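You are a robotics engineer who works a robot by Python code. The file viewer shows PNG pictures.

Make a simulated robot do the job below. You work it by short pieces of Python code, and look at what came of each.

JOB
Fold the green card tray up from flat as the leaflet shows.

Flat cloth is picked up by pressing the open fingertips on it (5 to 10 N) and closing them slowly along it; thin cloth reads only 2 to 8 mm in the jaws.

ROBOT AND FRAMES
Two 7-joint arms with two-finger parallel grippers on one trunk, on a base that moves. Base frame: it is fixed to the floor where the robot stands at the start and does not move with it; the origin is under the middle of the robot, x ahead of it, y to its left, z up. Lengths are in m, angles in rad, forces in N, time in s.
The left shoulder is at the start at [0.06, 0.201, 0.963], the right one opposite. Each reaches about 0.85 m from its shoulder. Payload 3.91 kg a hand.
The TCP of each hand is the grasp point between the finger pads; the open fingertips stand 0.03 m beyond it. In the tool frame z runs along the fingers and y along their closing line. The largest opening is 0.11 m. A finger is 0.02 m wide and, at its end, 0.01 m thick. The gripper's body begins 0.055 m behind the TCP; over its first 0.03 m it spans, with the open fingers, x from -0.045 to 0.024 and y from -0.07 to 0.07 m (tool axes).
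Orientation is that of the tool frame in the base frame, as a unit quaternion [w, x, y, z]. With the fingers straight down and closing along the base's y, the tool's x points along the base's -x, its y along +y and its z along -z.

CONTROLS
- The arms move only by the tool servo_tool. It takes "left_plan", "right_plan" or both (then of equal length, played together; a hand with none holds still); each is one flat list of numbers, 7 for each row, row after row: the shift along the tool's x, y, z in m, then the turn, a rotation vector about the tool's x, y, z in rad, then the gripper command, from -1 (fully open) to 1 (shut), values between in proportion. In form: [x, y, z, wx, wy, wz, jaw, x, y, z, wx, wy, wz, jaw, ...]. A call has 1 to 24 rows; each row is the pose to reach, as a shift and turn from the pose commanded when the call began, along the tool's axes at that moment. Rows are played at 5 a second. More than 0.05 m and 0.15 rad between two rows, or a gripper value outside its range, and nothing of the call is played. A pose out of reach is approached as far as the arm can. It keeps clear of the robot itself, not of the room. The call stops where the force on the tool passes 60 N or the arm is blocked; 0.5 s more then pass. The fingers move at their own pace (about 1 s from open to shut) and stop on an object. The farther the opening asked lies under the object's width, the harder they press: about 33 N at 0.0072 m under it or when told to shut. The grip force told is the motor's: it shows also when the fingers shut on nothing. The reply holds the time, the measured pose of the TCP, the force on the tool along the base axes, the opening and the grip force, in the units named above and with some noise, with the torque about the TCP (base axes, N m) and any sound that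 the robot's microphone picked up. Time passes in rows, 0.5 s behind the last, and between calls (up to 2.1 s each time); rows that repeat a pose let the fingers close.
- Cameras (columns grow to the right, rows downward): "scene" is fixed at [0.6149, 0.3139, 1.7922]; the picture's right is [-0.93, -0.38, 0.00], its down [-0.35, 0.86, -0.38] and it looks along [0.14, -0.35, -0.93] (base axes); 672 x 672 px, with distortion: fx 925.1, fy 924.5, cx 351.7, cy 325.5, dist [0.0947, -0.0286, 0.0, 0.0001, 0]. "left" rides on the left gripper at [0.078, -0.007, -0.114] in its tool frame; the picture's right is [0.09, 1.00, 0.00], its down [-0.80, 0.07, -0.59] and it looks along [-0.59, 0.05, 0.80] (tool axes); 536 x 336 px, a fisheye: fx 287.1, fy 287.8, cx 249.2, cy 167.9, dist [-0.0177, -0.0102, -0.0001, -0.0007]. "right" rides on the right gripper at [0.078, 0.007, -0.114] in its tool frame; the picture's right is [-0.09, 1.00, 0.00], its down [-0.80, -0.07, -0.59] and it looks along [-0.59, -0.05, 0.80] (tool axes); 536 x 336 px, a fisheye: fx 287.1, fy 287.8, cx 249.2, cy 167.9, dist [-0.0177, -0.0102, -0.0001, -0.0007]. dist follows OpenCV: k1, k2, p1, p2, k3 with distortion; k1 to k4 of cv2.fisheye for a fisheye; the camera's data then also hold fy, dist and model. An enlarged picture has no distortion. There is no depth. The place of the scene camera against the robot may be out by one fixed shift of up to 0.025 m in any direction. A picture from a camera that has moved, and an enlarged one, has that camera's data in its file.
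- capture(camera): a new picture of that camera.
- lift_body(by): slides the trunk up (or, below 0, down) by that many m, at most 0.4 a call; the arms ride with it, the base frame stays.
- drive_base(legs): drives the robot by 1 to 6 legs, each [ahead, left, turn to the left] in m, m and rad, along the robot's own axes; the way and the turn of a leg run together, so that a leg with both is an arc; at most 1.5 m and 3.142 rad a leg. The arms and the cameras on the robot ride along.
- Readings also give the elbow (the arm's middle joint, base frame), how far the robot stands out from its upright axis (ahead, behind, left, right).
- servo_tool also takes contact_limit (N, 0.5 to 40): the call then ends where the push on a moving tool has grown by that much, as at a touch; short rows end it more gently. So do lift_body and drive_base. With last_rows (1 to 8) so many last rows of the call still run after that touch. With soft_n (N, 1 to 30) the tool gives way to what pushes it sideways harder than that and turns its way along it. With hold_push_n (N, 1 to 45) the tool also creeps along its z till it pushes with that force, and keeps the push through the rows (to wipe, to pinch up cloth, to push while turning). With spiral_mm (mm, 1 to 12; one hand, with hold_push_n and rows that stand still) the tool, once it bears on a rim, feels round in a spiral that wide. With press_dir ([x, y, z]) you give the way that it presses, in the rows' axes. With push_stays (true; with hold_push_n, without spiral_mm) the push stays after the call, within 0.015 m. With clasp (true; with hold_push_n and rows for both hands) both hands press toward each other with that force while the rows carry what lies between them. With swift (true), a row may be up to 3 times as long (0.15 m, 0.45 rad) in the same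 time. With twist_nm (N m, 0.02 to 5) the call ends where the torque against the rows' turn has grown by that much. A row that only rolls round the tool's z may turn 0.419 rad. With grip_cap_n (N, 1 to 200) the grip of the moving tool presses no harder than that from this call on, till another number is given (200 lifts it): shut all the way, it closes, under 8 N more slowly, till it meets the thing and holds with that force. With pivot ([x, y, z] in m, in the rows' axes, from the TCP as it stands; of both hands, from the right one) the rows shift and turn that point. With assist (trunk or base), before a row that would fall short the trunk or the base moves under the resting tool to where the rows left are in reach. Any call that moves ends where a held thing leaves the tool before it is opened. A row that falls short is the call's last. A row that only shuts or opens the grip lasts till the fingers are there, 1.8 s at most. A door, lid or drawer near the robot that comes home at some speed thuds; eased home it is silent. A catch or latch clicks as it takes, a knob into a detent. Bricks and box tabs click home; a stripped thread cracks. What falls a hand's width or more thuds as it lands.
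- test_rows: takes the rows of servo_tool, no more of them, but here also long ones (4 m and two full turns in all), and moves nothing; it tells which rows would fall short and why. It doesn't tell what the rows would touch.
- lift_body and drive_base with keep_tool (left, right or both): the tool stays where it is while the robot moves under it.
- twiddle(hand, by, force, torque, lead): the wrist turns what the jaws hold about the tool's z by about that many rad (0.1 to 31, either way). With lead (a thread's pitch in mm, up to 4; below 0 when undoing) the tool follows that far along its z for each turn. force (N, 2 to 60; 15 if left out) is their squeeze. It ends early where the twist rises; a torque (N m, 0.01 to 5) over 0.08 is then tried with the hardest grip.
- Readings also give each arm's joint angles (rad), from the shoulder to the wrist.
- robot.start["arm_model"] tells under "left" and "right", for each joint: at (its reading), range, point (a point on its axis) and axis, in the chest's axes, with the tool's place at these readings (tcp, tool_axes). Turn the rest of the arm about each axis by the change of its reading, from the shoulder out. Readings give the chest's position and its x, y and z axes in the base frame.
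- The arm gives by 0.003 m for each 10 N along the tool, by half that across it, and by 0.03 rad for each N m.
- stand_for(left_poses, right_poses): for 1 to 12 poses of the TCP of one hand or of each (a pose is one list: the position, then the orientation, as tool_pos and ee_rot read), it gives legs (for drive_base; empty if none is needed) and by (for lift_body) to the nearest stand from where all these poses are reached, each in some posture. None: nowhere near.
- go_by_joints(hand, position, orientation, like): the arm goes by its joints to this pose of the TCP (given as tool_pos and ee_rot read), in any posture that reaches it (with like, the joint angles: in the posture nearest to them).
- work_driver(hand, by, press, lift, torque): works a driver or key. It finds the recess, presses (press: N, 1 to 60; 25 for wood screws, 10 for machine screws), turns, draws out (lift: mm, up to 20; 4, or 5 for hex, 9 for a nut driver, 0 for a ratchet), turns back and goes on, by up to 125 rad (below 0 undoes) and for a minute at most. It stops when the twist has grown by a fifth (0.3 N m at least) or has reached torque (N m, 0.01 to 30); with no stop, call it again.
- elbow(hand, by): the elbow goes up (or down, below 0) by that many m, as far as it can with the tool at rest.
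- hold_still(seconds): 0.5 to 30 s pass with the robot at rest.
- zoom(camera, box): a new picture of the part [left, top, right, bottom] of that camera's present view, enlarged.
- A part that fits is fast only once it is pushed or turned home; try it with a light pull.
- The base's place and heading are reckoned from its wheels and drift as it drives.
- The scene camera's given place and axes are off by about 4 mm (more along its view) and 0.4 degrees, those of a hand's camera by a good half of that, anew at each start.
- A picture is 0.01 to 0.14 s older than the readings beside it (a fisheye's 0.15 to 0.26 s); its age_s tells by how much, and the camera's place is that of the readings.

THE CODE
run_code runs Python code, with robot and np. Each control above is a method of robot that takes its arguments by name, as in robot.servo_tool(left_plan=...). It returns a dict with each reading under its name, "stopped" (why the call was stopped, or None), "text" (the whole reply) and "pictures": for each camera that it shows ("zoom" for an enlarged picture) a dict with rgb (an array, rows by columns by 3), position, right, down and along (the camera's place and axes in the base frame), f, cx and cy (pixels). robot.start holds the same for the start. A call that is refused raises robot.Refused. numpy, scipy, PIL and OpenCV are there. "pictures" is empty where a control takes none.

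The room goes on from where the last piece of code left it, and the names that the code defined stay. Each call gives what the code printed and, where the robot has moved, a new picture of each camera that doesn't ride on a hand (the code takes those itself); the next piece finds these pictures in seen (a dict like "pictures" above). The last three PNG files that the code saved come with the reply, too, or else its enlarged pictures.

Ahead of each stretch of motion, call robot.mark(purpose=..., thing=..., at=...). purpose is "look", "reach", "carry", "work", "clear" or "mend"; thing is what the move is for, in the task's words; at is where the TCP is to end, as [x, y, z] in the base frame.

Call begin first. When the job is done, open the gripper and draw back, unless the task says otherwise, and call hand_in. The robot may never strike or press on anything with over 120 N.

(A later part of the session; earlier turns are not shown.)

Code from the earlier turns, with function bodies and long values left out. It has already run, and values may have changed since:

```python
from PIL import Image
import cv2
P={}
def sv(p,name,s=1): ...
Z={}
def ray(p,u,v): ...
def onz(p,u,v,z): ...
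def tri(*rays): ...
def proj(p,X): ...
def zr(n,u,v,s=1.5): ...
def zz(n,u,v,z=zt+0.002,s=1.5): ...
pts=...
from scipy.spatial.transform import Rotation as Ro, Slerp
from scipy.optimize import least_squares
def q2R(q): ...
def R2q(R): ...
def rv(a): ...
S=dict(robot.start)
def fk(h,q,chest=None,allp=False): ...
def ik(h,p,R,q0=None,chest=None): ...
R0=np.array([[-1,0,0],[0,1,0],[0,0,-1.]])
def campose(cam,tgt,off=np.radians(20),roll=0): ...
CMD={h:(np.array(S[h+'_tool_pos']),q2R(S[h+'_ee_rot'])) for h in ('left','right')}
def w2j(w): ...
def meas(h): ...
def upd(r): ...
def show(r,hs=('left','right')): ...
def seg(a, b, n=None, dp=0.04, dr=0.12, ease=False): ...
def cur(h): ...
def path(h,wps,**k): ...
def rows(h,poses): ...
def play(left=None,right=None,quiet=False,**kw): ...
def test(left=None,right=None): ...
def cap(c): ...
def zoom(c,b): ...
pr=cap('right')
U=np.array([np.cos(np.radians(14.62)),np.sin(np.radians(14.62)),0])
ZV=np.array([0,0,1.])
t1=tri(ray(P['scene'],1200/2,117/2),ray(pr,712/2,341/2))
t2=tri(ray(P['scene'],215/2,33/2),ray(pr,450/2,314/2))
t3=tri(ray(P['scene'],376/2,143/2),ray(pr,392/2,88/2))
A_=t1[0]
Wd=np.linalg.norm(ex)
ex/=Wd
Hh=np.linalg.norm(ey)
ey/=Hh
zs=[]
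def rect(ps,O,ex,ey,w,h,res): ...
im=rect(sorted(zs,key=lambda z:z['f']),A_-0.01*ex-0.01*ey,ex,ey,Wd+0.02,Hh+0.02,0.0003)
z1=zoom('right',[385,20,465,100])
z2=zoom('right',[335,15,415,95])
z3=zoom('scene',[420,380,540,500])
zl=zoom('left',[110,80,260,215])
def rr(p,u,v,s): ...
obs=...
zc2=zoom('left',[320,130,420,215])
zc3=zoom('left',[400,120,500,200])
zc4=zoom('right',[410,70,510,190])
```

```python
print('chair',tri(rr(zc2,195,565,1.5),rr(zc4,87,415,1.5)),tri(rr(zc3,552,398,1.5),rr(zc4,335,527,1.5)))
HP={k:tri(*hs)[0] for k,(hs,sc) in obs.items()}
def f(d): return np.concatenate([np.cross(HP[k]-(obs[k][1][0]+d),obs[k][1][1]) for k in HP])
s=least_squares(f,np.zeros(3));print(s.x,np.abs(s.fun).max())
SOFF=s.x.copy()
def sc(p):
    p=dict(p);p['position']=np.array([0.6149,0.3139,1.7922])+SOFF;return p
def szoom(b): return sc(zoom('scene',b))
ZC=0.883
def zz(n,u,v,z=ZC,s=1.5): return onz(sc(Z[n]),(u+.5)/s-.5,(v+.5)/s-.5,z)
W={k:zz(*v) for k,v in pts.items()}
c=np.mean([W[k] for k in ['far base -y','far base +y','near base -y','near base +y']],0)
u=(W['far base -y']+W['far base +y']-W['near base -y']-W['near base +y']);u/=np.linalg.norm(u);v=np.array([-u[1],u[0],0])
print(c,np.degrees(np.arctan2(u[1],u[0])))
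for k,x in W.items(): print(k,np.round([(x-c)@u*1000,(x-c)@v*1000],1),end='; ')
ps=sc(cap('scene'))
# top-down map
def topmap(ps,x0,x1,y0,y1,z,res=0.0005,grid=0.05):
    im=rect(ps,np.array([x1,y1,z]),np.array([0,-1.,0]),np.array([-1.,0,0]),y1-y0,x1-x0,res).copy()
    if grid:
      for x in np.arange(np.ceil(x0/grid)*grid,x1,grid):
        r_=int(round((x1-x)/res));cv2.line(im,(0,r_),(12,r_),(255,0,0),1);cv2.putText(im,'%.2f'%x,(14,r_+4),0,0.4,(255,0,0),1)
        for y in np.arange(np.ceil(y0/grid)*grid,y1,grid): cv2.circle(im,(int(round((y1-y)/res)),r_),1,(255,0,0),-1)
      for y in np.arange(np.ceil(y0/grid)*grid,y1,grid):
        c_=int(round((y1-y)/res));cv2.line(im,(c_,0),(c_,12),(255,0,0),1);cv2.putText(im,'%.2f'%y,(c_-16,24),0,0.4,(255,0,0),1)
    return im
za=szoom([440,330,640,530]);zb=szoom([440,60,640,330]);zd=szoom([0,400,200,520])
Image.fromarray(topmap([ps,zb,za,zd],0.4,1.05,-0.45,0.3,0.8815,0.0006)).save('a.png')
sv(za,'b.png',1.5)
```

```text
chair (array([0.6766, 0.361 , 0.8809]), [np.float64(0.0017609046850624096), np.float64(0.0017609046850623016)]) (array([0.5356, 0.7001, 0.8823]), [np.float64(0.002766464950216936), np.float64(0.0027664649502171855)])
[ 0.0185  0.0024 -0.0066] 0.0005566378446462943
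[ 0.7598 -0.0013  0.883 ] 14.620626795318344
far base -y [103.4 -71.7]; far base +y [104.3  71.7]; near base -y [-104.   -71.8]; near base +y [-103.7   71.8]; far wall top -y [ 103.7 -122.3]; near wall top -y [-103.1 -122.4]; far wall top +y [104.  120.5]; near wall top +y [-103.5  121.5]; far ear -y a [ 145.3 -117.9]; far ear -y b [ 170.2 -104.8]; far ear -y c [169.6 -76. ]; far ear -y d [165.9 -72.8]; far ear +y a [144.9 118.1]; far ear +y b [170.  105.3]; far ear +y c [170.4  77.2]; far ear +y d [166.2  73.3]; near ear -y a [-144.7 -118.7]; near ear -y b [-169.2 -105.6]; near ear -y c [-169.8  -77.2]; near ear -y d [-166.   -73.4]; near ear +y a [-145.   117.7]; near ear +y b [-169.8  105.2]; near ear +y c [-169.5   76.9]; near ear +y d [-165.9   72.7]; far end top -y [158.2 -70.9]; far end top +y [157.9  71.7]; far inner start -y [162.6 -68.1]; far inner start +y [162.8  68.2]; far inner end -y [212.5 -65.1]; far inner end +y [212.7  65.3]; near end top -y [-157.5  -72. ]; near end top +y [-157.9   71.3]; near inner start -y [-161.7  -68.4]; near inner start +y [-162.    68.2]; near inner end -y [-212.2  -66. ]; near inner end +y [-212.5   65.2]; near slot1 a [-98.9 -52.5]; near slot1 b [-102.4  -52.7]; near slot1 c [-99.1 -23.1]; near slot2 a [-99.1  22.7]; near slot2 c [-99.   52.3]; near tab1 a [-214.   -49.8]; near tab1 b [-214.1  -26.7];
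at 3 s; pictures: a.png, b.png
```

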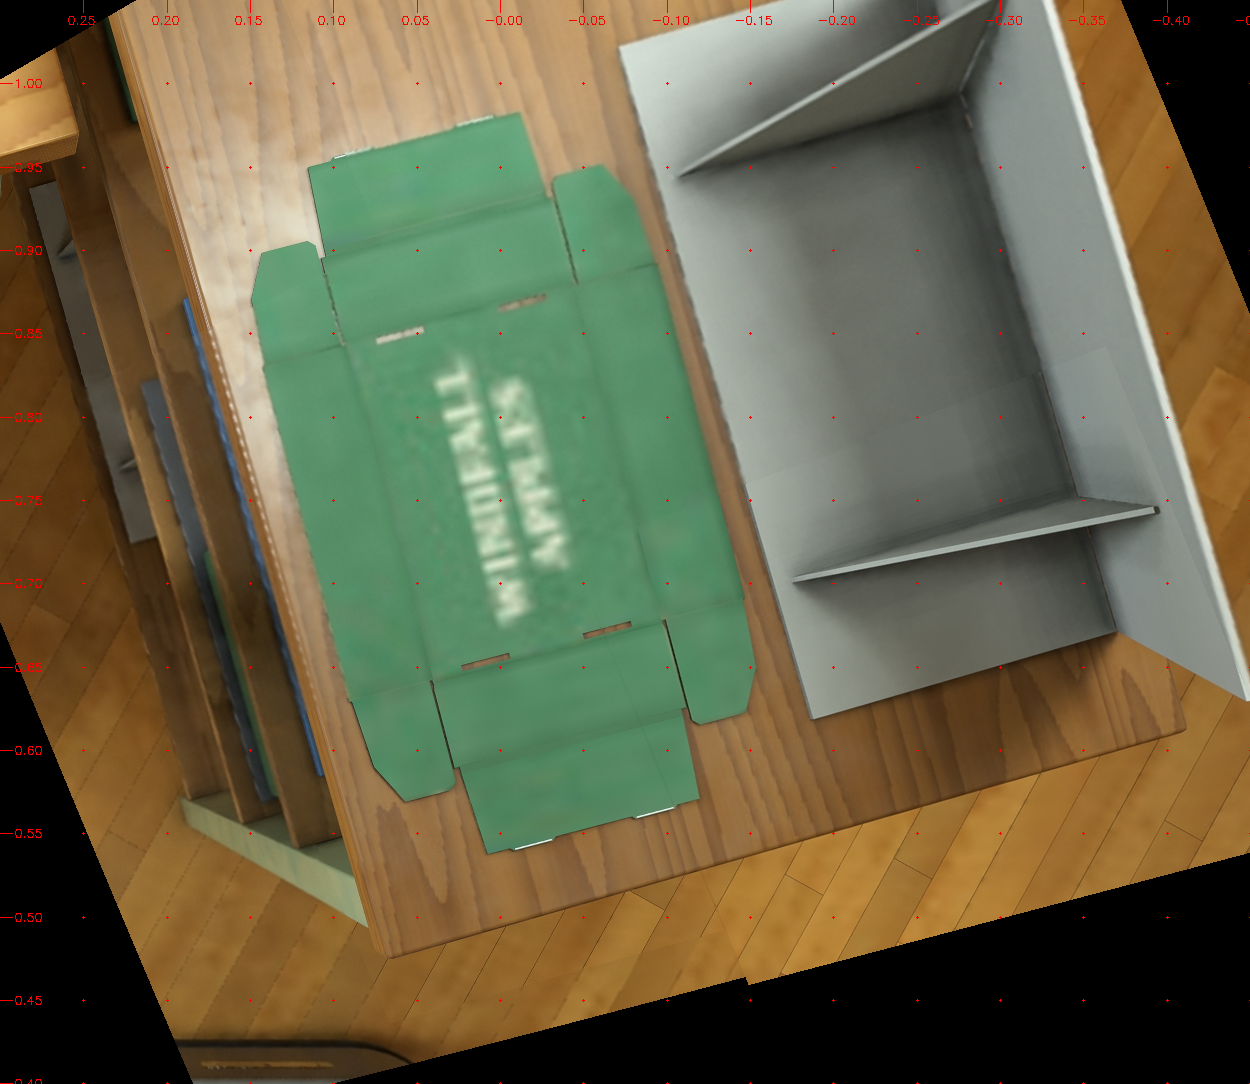

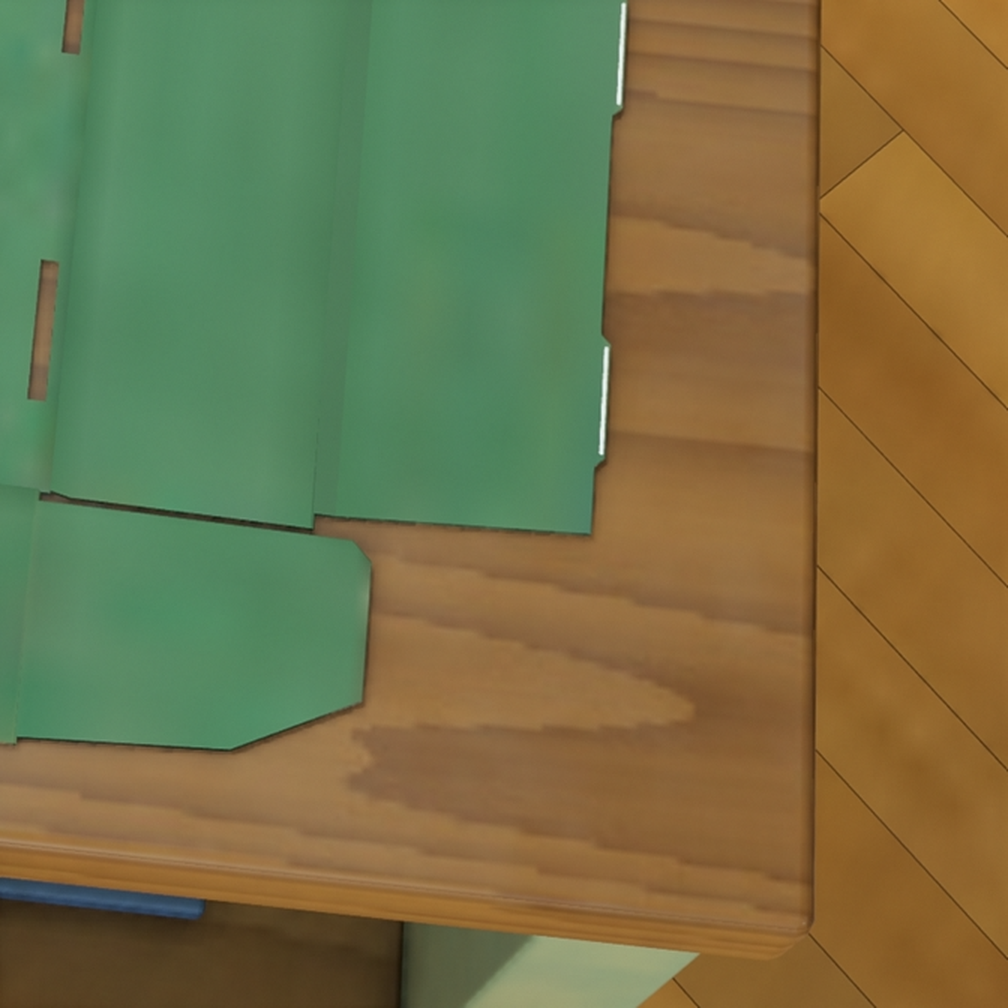

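```python
rad=np.radians;deg=np.degrees
TC=np.array([0.4755,0.070,0]);TH=rad(15.85)
TA=np.array([np.cos(TH),np.sin(TH),0]);TB=np.array([-np.sin(TH),np.cos(TH),0])
def tab(a,b,z=0): return TC+a*TA+b*TB+z*ZV
class Fr:
    def __init__(s,c,h): s.c=np.array([c[0],c[1],ZC]);s.h=h;s.u=np.array([np.cos(h),np.sin(h),0]);s.v=np.array([-np.sin(h),np.cos(h),0])
    def __call__(s,u,v,z=0): return s.c+(u*s.u+v*s.v+z*ZV)/1000
    def inv(s,x): d=np.array(x)-s.c;return np.array([d@s.u,d@s.v,d[2]])*1000
def ori(head,tilt,roll=0): # heading of the lean (deg), tilt from straight down (deg), roll about tool z
    return rv([0,0,rad(head)])@rv([0,-rad(tilt),0])@R0@rv([0,0,rad(roll)])
def tcp(pt,R,loc=(0,0,0.03)): return np.array(pt)-R@np.array(loc)
F0=Fr(c,rad(14.62));FA=Fr(tab(0.052,-0.068),TH);FB=Fr(tab(0.068,-0.068),TH+rad(45))
hA=deg(TH);hB=hA+45
keys=[('left','drag0 t30',F0(0,12),ori(14.6,30)),('left','drag0 t20',F0(-10,12),ori(14.6,20)),('left','drag0 t25',F0(0,12),ori(14.6,25)),
('left','holdA',FA(0,12),ori(hA,0)),('right','wall-',FA(-85,-110,-18),ori(hA+70,52)),('right','wall- end',FA(-85,-55,30),ori(hA+70,52)),
('right','holdA',FA(0,-12),ori(hA,0)),('left','wall+',FA(0,110,-18),ori(hA-80,55)),('left','wall+ end',FA(0,55,30),ori(hA-80,55)),
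('right','holdB',FB(0,0),ori(hB,0)),('left','earL-',FB(150,-90,12),ori(hB-90,0)),('left','earL- t15',FB(150,-90,12),ori(hB-60,15)),('left','earL+',FB(150,90,12),ori(hB-90,0)),
('left','endL',FB(190,45,-15),ori(hB-100,60)),('left','endL up',FB(100,45,85),ori(hB-100,60)),('left','flapL',FB(160,0,90),ori(hB-90,0)),('left','pinchL',FB(100,0,10),ori(hB-90,0)),
('right','earR-',FB(-150,-90,12),ori(hB-90,0)),('right','earR+',FB(-150,90,12),ori(hB-90,0)),('right','endR',FB(-195,20,-15),ori(hB,55)),('right','endR up',FB(-100,0,85),ori(hB,55)),
('right','flapR',FB(-160,0,90),ori(hB-90,0)),('right','pinchR',FB(-100,0,10),ori(hB-90,0))]
for lift in (0,0.1):
    print('lift',lift)
    for h,n,pt,R in keys:
        q,e,er=ik(h,tcp(pt,R),R,q0=robot.start[h+'_joint angles'],chest=np.array(robot.start['chest position'])+[0,0,lift])
        print(' ',h,n,round(e,3),round(er,3),q.round(2))
print(S['chest position'],S['trunk travel left (down, up)'])
```

```text
lift 0
  left drag0 t30 0.0 0.0 [-0.44  1.3  -0.17  0.43 -0.5   1.14  0.73]
  left drag0 t20 0.005 0.027 [-0.39  1.46 -0.11  0.05 -0.41  1.44  0.59]
  left drag0 t25 0.001 0.005 [-0.4   1.47 -0.14  0.05 -0.44  1.38  0.61]
  left holdA 0.0 0.0 [-0.47  0.83 -0.09  1.22 -0.27  1.25  0.79]
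  right wall- 0.0 0.0 [ 0.91  0.95  1.17  1.69 -0.37  0.91 -1.28]
  right wall- end 0.0 0.0 [ 0.82  0.88  1.24  1.75 -0.38  0.85 -1.1 ]
  right holdA 0.0 0.0 [-0.38  0.91  0.18  1.12 -0.46  1.33  0.39]
  left wall+ 0.0 0.0 [ 1.06  0.95  1.26  1.88 -0.62  0.55 -0.87]
  left wall+ end 0.0 0.0 [ 0.86  0.84  1.22  1.83 -0.55  0.52 -0.75]
  right holdB 0.0 0.0 [-0.34  0.99  0.31  1.01 -0.57  1.4  -0.35]
  left earL- 0.014 0.07 [-0.22  1.35 -0.01  0.05 -0.34  1.73 -0.36]
  left earL- t15 0.0 0.0 [-0.25  1.08 -0.04  0.63 -0.38  1.26  0.28]
  left earL+ 0.0 0.0 [-0.11  0.66  0.02  1.28 -0.38  1.27 -0.26]
  left endL 0.0 0.0 [ 1.04  0.93  1.14  1.74 -0.76  0.27 -0.57]
  left endL up 0.0 0.0 [ 0.91  0.56  1.15  1.91 -0.64  0.21 -0.3 ]
  left flapL 0.0 0.0 [-0.2   0.97  0.03  0.53 -0.37  1.72 -0.34]
  left pinchL 0.0 0.0 [-0.23  0.91  0.06  0.94 -0.39  1.4  -0.16]
  right earR- 0.0 0.0 [-0.2   0.73  0.    1.22 -0.36  1.29  0.83]
  right earR+ 0.0 0.0 [-0.46  0.46  0.04  1.78 -0.37  1.1   1.21]
  right endR 0.0 0.0 [ 1.31  0.93  1.43  2.14 -0.81  0.5  -0.65]
  right endR up 0.0 0.0 [ 0.89  0.69  1.33  1.88 -0.52  0.53 -0.59]
  right flapR 0.0 0.0 [-0.34  0.48  0.04  1.42 -0.35  1.39  0.98]
  right pinchR 0.0 0.0 [-0.38  0.69  0.01  1.39 -0.35  1.22  1.05]
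lift 0.1
  left drag0 t30 0.0 0.0 [-0.41  1.39 -0.2   0.57 -0.53  0.92  0.83]
  left drag0 t20 0.0 0.0 [-0.35  1.53 -0.12  0.2  -0.42  1.25  0.65]
  left drag0 t25 0.0 0.0 [-0.37  1.46 -0.15  0.37 -0.46  1.09  0.72]
  left holdA 0.0 0.0 [-0.42  0.96 -0.1   1.32 -0.29  1.01  0.8 ]
  right wall- 0.0 0.0 [ 0.93  1.16  1.06  1.69 -0.54  0.8  -1.35]
  right wall- end 0.0 0.0 [ 0.84  1.09  1.13  1.8  -0.58  0.72 -1.14]
  right holdA 0.0 0.0 [-0.33  1.03  0.16  1.22 -0.51  1.1   0.43]
  left wall+ 0.0 0.0 [ 1.05  1.16  1.09  1.87 -0.78  0.43 -0.94]
  left wall+ end 0.0 0.0 [ 0.86  1.05  1.07  1.87 -0.78  0.37 -0.75]
  right holdB 0.0 0.0 [-0.28  1.1   0.3   1.13 -0.64  1.18 -0.3 ]
  left earL- 0.005 0.027 [-0.17  1.5  -0.01  0.05 -0.33  1.62 -0.36]
  left earL- t15 0.0 0.0 [-0.2   1.15 -0.05  0.79 -0.4   1.03  0.33]
  left earL+ 0.0 0.0 [-0.02  0.78  0.05  1.4  -0.45  1.03 -0.2 ]
  left endL 0.0 0.0 [ 1.05  1.15  1.02  1.72 -0.97  0.16 -0.58]
  left endL up 0.0 0.0 [ 0.3   0.53  0.2   1.98 -1.32 -0.37  0.45]
  left flapL 0.0 0.0 [-0.13  0.97  0.05  0.82 -0.39  1.42 -0.28]
  left pinchL 0.0 0.0 [-0.16  1.01  0.06  1.07 -0.43  1.17 -0.12]
  right earR- 0.0 0.0 [-0.15  0.85 -0.03  1.33 -0.38  1.04  0.85]
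  right earR+ 0.0 0.0 [-0.47  0.64 -0.07  1.9  -0.39  0.79  1.22]
  right endR 0.0 0.0 [ 1.24  1.07  1.11  2.13 -0.95  0.31 -0.77]
  right endR up 0.0 0.0 [ 0.86  0.87  1.13  1.97 -0.76  0.33 -0.56]
  right flapR 0.0 0.0 [-0.3   0.57 -0.01  1.6  -0.37  1.1   1.  ]
  right pinchR 0.0 0.0 [-0.35  0.83 -0.04  1.5  -0.37  0.96  1.07]
[0.0008, -0.001, 0.963] [-0.407, 0.183]
at 3 s; pictures: none, as the robot has not moved
```

```python
pr=cap('right')
lp,lR=meas('left');print(proj(pr,lp))
zh=zoom('right',[465,225,535,335]);print({k:v for k,v in zh.items() if k!='rgb'})
im=rect([zh],lp+np.array([-0.14,0,0.26]),np.array([1.,0,0]),np.array([0,0,-1.]),0.28,0.32,0.0004).copy()
for z in np.arange(-0.04,0.26,0.02):
    for x in np.arange(-0.14,0.14,0.02): cv2.circle(im,(int(round((x+0.14)/0.0004)),int(round((0.26-z)/0.0004))),1,(255,0,0),-1)
cv2.circle(im,(350,650),4,(255,255,0),1)
Image.fromarray(im).save('a.png')
zr_=cap('left'); rp,rR=meas('right'); print(proj(zr_,rp))
```

```text
[[510.104  248.6513]]
{'position': array([ 0.4781, -0.5618,  1.1789]), 'right': array([-0.6824,  0.6982, -0.2167]), 'down': array([-0.1361,  0.17  ,  0.976 ]), 'along': array([ 0.7182,  0.6955, -0.021 ]), 'f': 284.0, 'cx': -73.3, 'cy': -73.3, 'age_s': 0.223}
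[[-61.6071 221.7362]]
at 3 s; pictures: a.png
```

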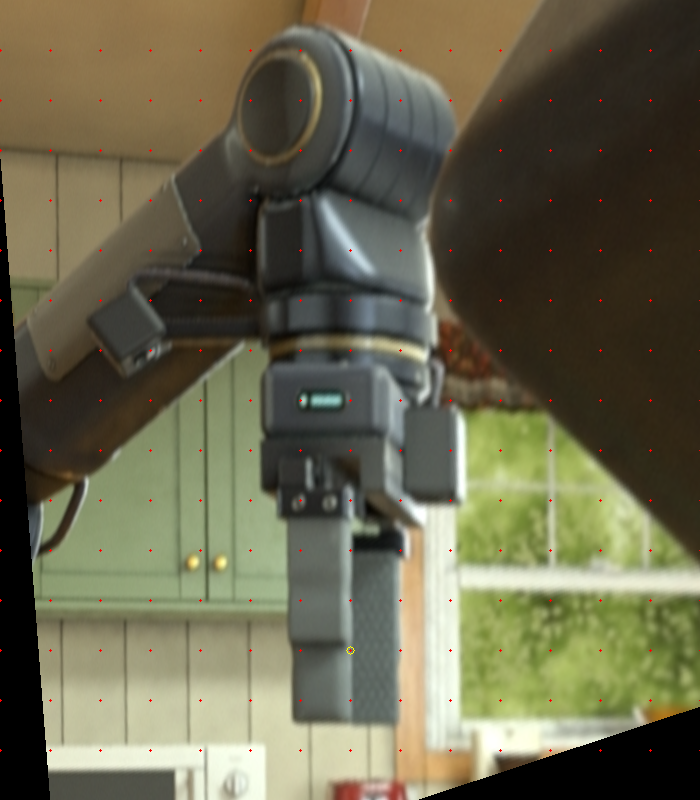

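```python
from scipy.spatial import cKDTree
def boxpts(x,y,z,st=0.005):
    ax=[np.linspace(a,b,max(2,int(np.ceil((b-a)/st))+1)) for a,b in (x,y,z)]
    G=np.stack(np.meshgrid(*ax,indexing='ij'),-1).reshape(-1,3)
    m=np.zeros(len(G),bool)
    for i,(a,b) in enumerate((x,y,z)): m|=(np.abs(G[:,i]-a)<1e-9)|(np.abs(G[:,i]-b)<1e-9)
    return G[m]
BODY=np.vstack([boxpts((-.024,.024),(-.072,.072),(-.112,-.055),.008),boxpts((-.045,-.02),(-.03,.03),(-.098,-.055),.008),boxpts((.062,.105),(-.028,.028),(-.148,-.105),.008),boxpts((.03,.07),(-.012,.012),(-.15,-.12),.008),boxpts((-.036,.036),(-.036,.036),(-.245,-.112),.012)])
def fingers(j):
    w=(1-j)/2*0.11/2;o=[]
    for s in (1,-1):
        f_=np.vstack([boxpts((-.01,.01),(w,w+.010),(0.0,.03),.004),boxpts((-.011,.011),(w,w+.017),(-.055,0.0),.005)]);f_[:,1]*=s;o.append(f_)
    return np.vstack(o)
def hpts(pose,part='all'):
    p,R,j=pose
    G={'all':lambda:np.vstack([BODY,fingers(j)]),'body':lambda:BODY,'fing':lambda:fingers(j)}[part]()
    return p+G@R.T
def quad(A,B,C,D,st=0.006):
    n=int(np.linalg.norm(B-A)/st)+2;m=int(np.linalg.norm(D-A)/st)+2
    s,t=np.meshgrid(np.linspace(0,1,n),np.linspace(0,1,m));s=s.reshape(-1,1);t=t.reshape(-1,1)
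    return (1-s)*(1-t)*A+s*(1-t)*B+s*t*C+(1-s)*t*D
ps=sc(cap('scene'))
tA=tri(ray(ps,1200/2,117/2),ray(pr,712/2,341/2))[0];tB=tri(ray(ps,215/2,33/2),ray(pr,450/2,314/2))[0]
bA=onz(ps,1091/2,204/2,0.885);bB=onz(ps,376/2,143/2,0.885);fA=onz(ps,1080/2,494/2,0.885);fB=onz(ps,319/2,423/2,0.885)
s0=onz(ps,930/2,462/2,0.885);s1=onz(ps,947/2,192/2,0.885);s2=s1+(tA-bA)*0.55
print(tA,tB,bA,bB,s0,s1,s2)
STAND=cKDTree(np.vstack([quad(tA,tB,bB,bA),quad(fA,fB,bB,bA),quad(s0,s1,s2,s2)]))
def dtable(X):
    a=(X-TC)@TA;b=(X-TC)@TB;z=X[:,2]
    d=np.stack([np.maximum(-a,0),np.maximum(np.maximum(b,-0.5-b),0),np.maximum(z-ZC+0.0015,0)],1)
    return np.linalg.norm(d,axis=1).min()
def check(left=None,right=None,other=None):
    n=max(len(x) for x in (left,right) if x)
    L=(left or [cur('left')]);Rr=(right or [cur('right')]);L=L+[L[-1]]*(n-len(L));Rr=Rr+[Rr[-1]]*(n-len(Rr))
    o={}
    def up(k,d,i):
        if k not in o or d<o[k][0]: o[k]=(round(float(d),4),i)
    for i in range(n):
        a,b=hpts(L[i]),hpts(Rr[i]);up('hands',cKDTree(a).query(b)[0].min(),i)
        for h,X,ps_,mv in (('L',a,L[i],left),('R',b,Rr[i],right)):
            if not mv: continue
            up(h+' stand',STAND.query(X)[0].min(),i);up(h+' body-table',dtable(hpts(ps_,'body')),i);up(h+' fing-table',dtable(hpts(ps_,'fing')),i)
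            if other is not None: up(h+' body-tray',other.query(hpts(ps_,'body'))[0].min(),i);up(h+' fing-tray',other.query(hpts(ps_,'fing'))[0].min(),i)
    print(n,'rows',o)
def resample(h,wps,n=None,dp=0.042,dr=0.125,smooth=2):
    # flowing path through way points (corners rounded), equal steps
    dense=[cur(h)]+path(h,wps,dp=0.003,dr=0.01)
    Pp=np.array([d[0] for d in dense]);J=np.array([d[2] for d in dense])
    if smooth:
        for _ in range(smooth*12): Pp[1:-1]=(Pp[:-2]+2*Pp[1:-1]+Pp[2:])/4
    ds=[max(np.linalg.norm(Pp[i+1]-Pp[i])/dp,np.linalg.norm(Ro.from_matrix(dense[i+1][1]@dense[i][1].T).as_rotvec())/dr,1e-6) for i in range(len(dense)-1)]
    s=np.r_[0,np.cumsum(ds)];m=max(n or 0,int(np.ceil(s[-1]-1e-6)),1)
    sl=Slerp(s,Ro.from_matrix(np.array([d[1] for d in dense])))
    t=np.minimum(np.linspace(0,s[-1],m+1)[1:],s[-1])
    return [(np.array([np.interp(x,s,Pp[:,k]) for k in range(3)]),sl(x).as_matrix(),float(np.interp(x,s,J))) for x in t]
def both(lw,rw,**k):
    n=max(len(resample('left',lw,**k)),len(resample('right',rw,**k)))
    return resample('left',lw,n=n,**k),resample('right',rw,n=n,**k)
EDGE=(0.01,0,0.03)
RL0=ori(14.6,29);RRw=ori(hA+70,52);JH=w2j(0.05)
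pL=tcp(F0(0,12,14),RL0,EDGE)
lw=[(pL+[-0.03,0.01,0.05],RL0,JH),(pL,RL0,JH)]
pR=tcp(FA(-100,-205,15),RRw)
rw=[(np.array([0.50,-0.33,1.03]),ori(hA+55,60),0.2),(pR,RRw,1.0)]
la,ra=both(lw,rw);check(la,ra);t=test(la,ra);print(pL,pR)
```

```text
[ 0.6322 -0.2274  1.1454] [ 1.0329 -0.1112  1.1484] [ 0.6707 -0.3668  0.885 ] [ 1.0716 -0.2491  0.885 ] [ 0.6999 -0.1743  0.885 ] [ 0.7504 -0.3439  0.885 ] [ 0.7293 -0.2673  1.0282]
12 rows {'hands': (0.1907, 11), 'L stand': (0.1126, 11), 'L body-table': (0.0831, 11), 'L fing-table': (0.0155, 11), 'R stand': (0.0838, 11), 'R body-table': (0.0506, 11), 'R fing-table': (0.0416, 11)}
every row is in reach
[0.7512 0.0088 0.9281] [ 0.5022 -0.2293  0.9165]
at 3 s; pictures: scene
```

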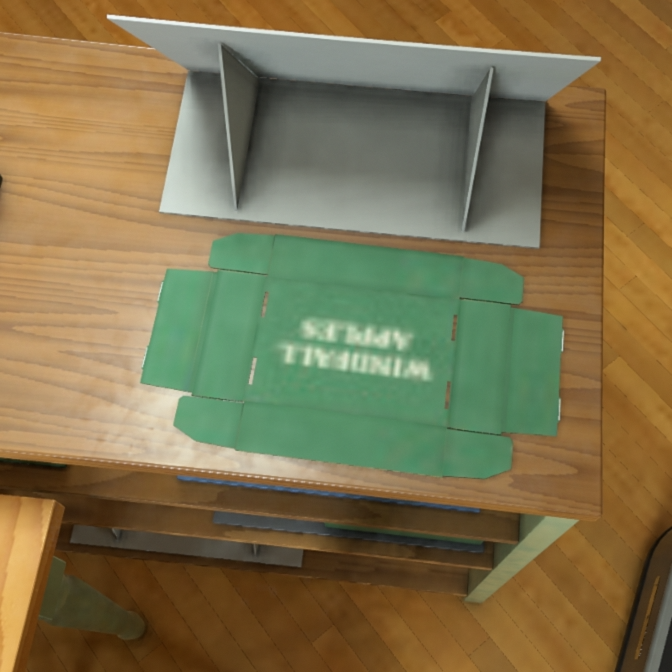

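```python
robot.mark(purpose='reach',thing='floor of the green card blank',at=[float(x) for x in tcp(F0(0,12,0),RL0,EDGE)])
r=play(la,ra)
dn=path('left',[(tcp(F0(0,12,-8),RL0,EDGE),None,None)],dp=0.003)
r=play(left=dn,contact_limit=4)
lp,lR=meas('left');print('edge',F0.inv(lp+lR@np.array(EDGE)))
pl=cap('left');sv(pl,'a.png',2)
zs_=szoom([250,250,450,450]);sv(zs_,'b.png',1.5)
```

```text
t 6.7 stopped: None
  left [0.7532, 0.0097, 0.9286] [0.249, -0.12, 0.96, 0.034] F [-0.5, 0.2, 0.2] T [0.01, -0.02, -0.03] w 0.0496 g 0.0 q [-0.41  1.42 -0.14  0.1  -0.48  1.33  0.62]
  right [0.5, -0.2307, 0.9168] [0.32, -0.612, 0.659, 0.298] F [-1.0, 0.1, -0.4] T [0.0, -0.01, 0.01] w 0.0 g 25.8 q [ 0.49  0.55  0.23  1.52  0.46  1.23 -1.99]
  >> left joints allow a turn about the tool's z of: [3.491, -2.269] | right joints allow a turn about the tool's z of: [5.411, -2.094]
t 8.9 stopped: stopped in row 8 (left hand): the force on the tool changed by as much as was asked; the commanded pose now lies on the row's line, as far along as the tool got
  left [0.7523, 0.0085, 0.9127] [0.249, -0.121, 0.96, 0.034] F [1.0, 0.1, 0.8] T [0.0, 0.0, -0.02] w 0.0496 g 0.0 q [-0.42  1.38 -0.15  0.24 -0.48  1.24  0.66]
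  >> left joints allow a turn about the tool's z of: [3.665, -2.269] | stopped in row 8 (left hand): the force on the tool changed by as much as was asked; the commanded pose now lies on the row's line, as far along as the tool got
edge [ 1.085  11.5139 -1.3743]
at 9 s; pictures: scene, a.png, b.png
```

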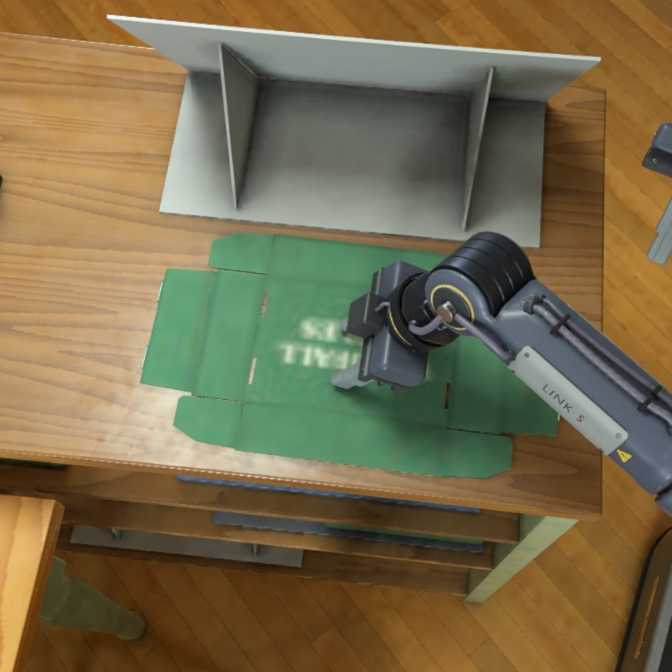

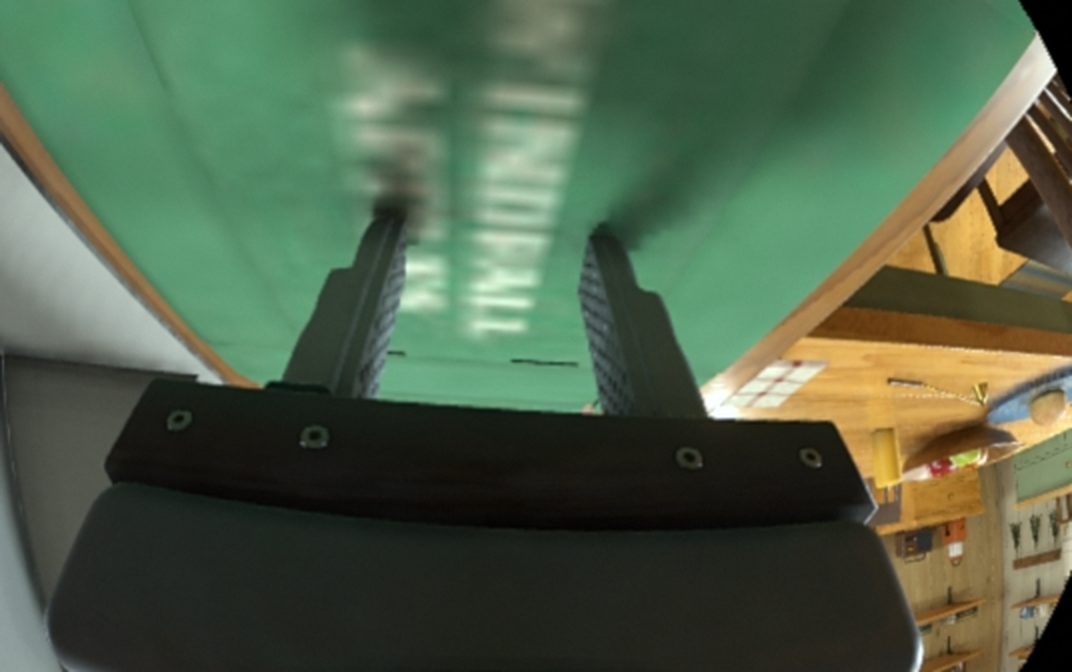

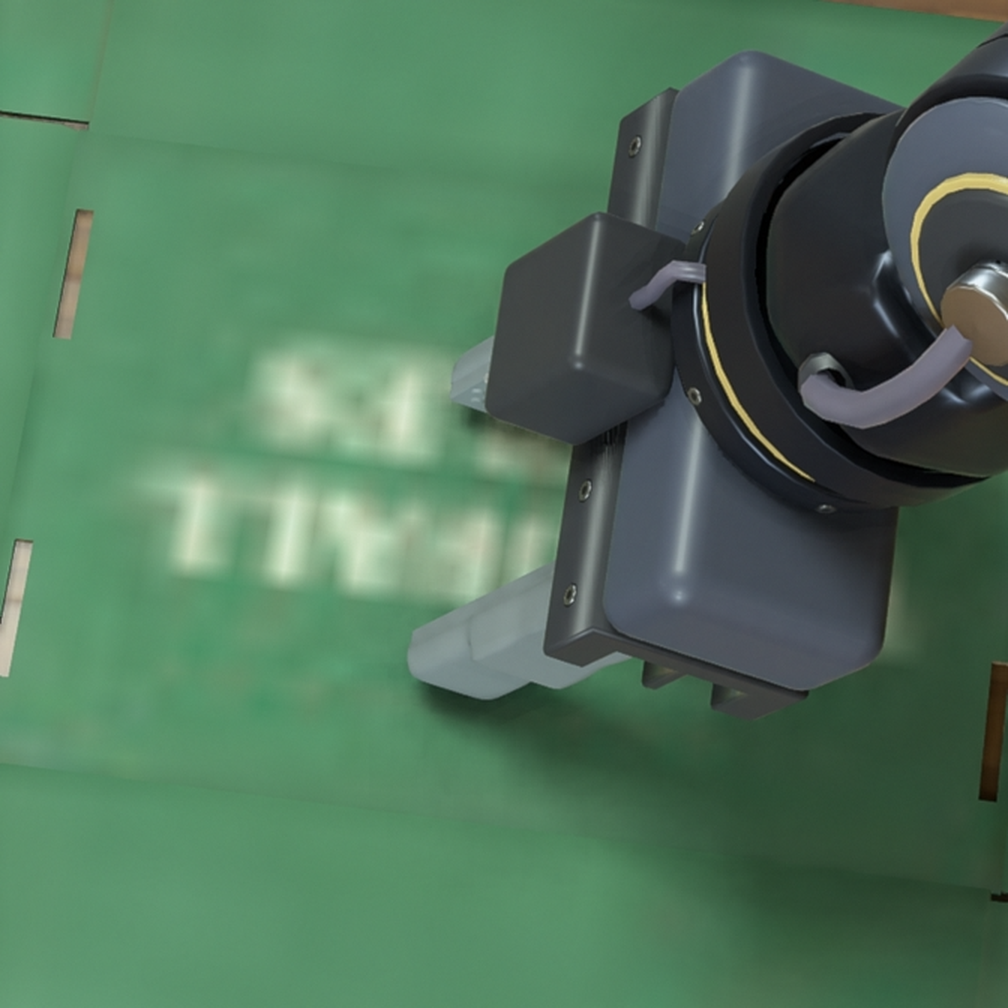

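```python
ZC=0.8815
F0=Fr(c,rad(14.62));FA=Fr(tab(0.052,-0.068),TH);FB=Fr(tab(0.068,-0.068),TH+rad(45))
lp,lR=meas('left')
tips=np.array([lp+lR@np.array([x,y,0.03]) for x in(-.01,.01) for y in (-.035,-.025,.025,.035)])
print(proj(zs_,tips)*1.5)
e0=lp+lR@np.array(EDGE)
dr_=[]
N=14
for i in list([0,0,0])+list(range(1,N+1))+[N]:
    s=0.5-0.5*np.cos(np.pi*i/N)
    R=ori(14.6+(hA-14.62)*s,29*(1-s));e=e0+(FA(*F0.inv(e0))-e0)*s
    dr_.append((tcp(e,R,EDGE)+[0,0,-0.001],R,JH))
check(left=dr_);t=test(left=dr_)
robot.mark(purpose='carry',thing='green card blank, slid to the table corner',at=[float(x) for x in dr_[-1][0]])
r=play(left=dr_,hold_push_n=9,push_stays=True,press_dir=[float(x) for x in CMD['left'][1].T@np.array([0,0,-1.])])
print(r['text'])
lp,lR=meas('left');print('edge',FA.inv(lp+lR@np.array(EDGE)))
zs_=szoom([360,260,672,572]);sv(zs_,'b.png',1.5)
```

```text
[[454.1495 369.1004]
 [447.3618 413.3796]
 [412.606  640.1073]
 [405.4868 686.5493]
 [537.397  397.4854]
 [530.9908 441.5062]
 [498.1945 666.8657]
 [491.4781 713.018 ]]
18 rows {'hands': (0.1717, 16), 'L stand': (0.1013, 2), 'L body-table': (0.0682, 2), 'L fing-table': (0.0006, 0)}
every row is in reach
t 12.9 stopped: None
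  left [0.5515, 0.0338, 0.9124] [-0.001, -0.138, 0.99, -0.002] F [2.2, -0.2, 4.4] T [0.11, 0.01, -0.07] w 0.0499 g 0.1 q [-0.44  0.84 -0.06  1.18 -0.29  1.27  0.78]
  >> left joints allow a turn about the tool's z of: [4.189, -2.793]
t: 12.9
left_tool_pos: [0.5515, 0.0338, 0.9124]
left_ee_rot: [-0.001, -0.138, 0.99, -0.002]
left_contact_force: [2.2, -0.2, 4.4]
left_still pressing with: 9
left_wrist_torque: [0.11, 0.01, -0.07]
left_width: 0.0499
left_finger_force: 0.1
left_joint angles: [-0.436, 0.841, -0.056, 1.183, -0.291, 1.267, 0.778]
left_elbow: [0.2886, 0.1771, 1.212]
right_tool_pos: [0.4999, -0.2307, 0.9169]
right_ee_rot: [0.32, -0.612, 0.659, 0.298]
right_contact_force: [-0.8, 0.5, -1.0]
right_wrist_torque: [0.02, 0.0, -0.01]
right_width: 0.0
right_finger_force: 25.7
right_joint angles: [0.494, 0.555, 0.229, 1.513, 0.456, 1.227, -1.988]
right_elbow: [0.2164, -0.3798, 1.2035]
left joints allow a turn about the tool's z of: [4.189, -2.793]
trunk travel left (down, up): [-0.407, 0.183]
robot x, y, heading: [-0.0011, 0.0015, -0.004]
stands out: [0.602, 0.287, 0.293, 0.452]
chest position: [0.0021, -0.0002, 0.9635]
chest axes: [[1.0, 0.0, -0.0022], [0.0, 1.0, 0.0009], [0.0022, -0.0009, 1.0]]
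edge [ 1.1476 12.3049  0.9256]
at 13 s; pictures: scene, b.png
```

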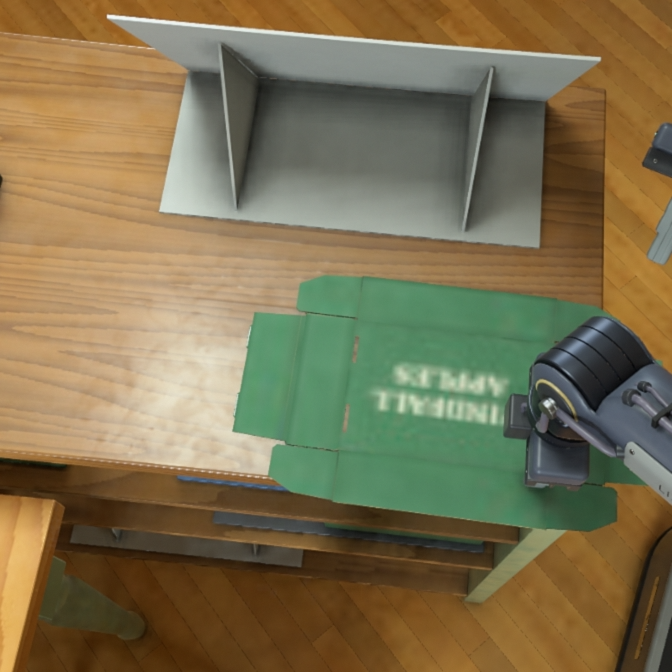

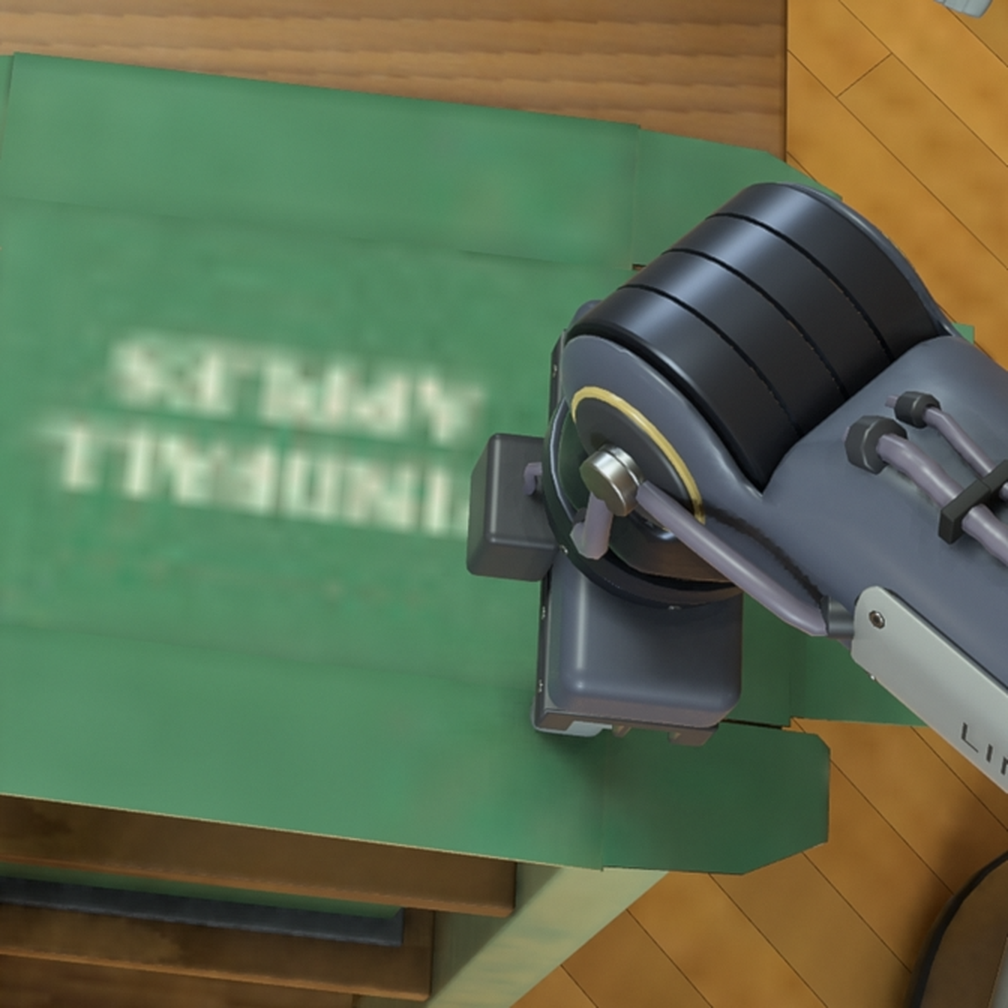

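```python
SOFF[2]-=0.0015
def sc(p):
    p=dict(p);p['position']=np.array([0.6149,0.3139,1.7922])+SOFF;return p
zq=szoom([220,260,440,520]);sv(zq,'a.png',1.5)
pl=cap('left');sv(pl,'b.png',2)
ps=sc(cap('scene'));zs_=szoom([360,260,672,572])
Image.fromarray(topmap([ps,zs_,zq],0.35,0.95,-0.25,0.25,ZC,0.0005)).save('c.png')
r=robot.hold_still(seconds=0.5);upd(r);show(r)
```

```text
t 13.4 stopped: None
  left [0.5514, 0.0338, 0.9123] [0.0, -0.138, 0.99, -0.002] F [3.5, 0.1, 7.3] T [0.23, -0.02, -0.09] w 0.0499 g 0.1 q [-0.44  0.84 -0.06  1.19 -0.29  1.26  0.78]
  right [0.4998, -0.2308, 0.917] [0.32, -0.612, 0.659, 0.298] F [0.6, -0.2, 0.0] T [-0.01, -0.04, 0.0] w 0.0 g 25.5 q [ 0.49  0.56  0.23  1.51  0.46  1.23 -1.99]
at 13 s; pictures: scene, a.png, b.png, c.png
```

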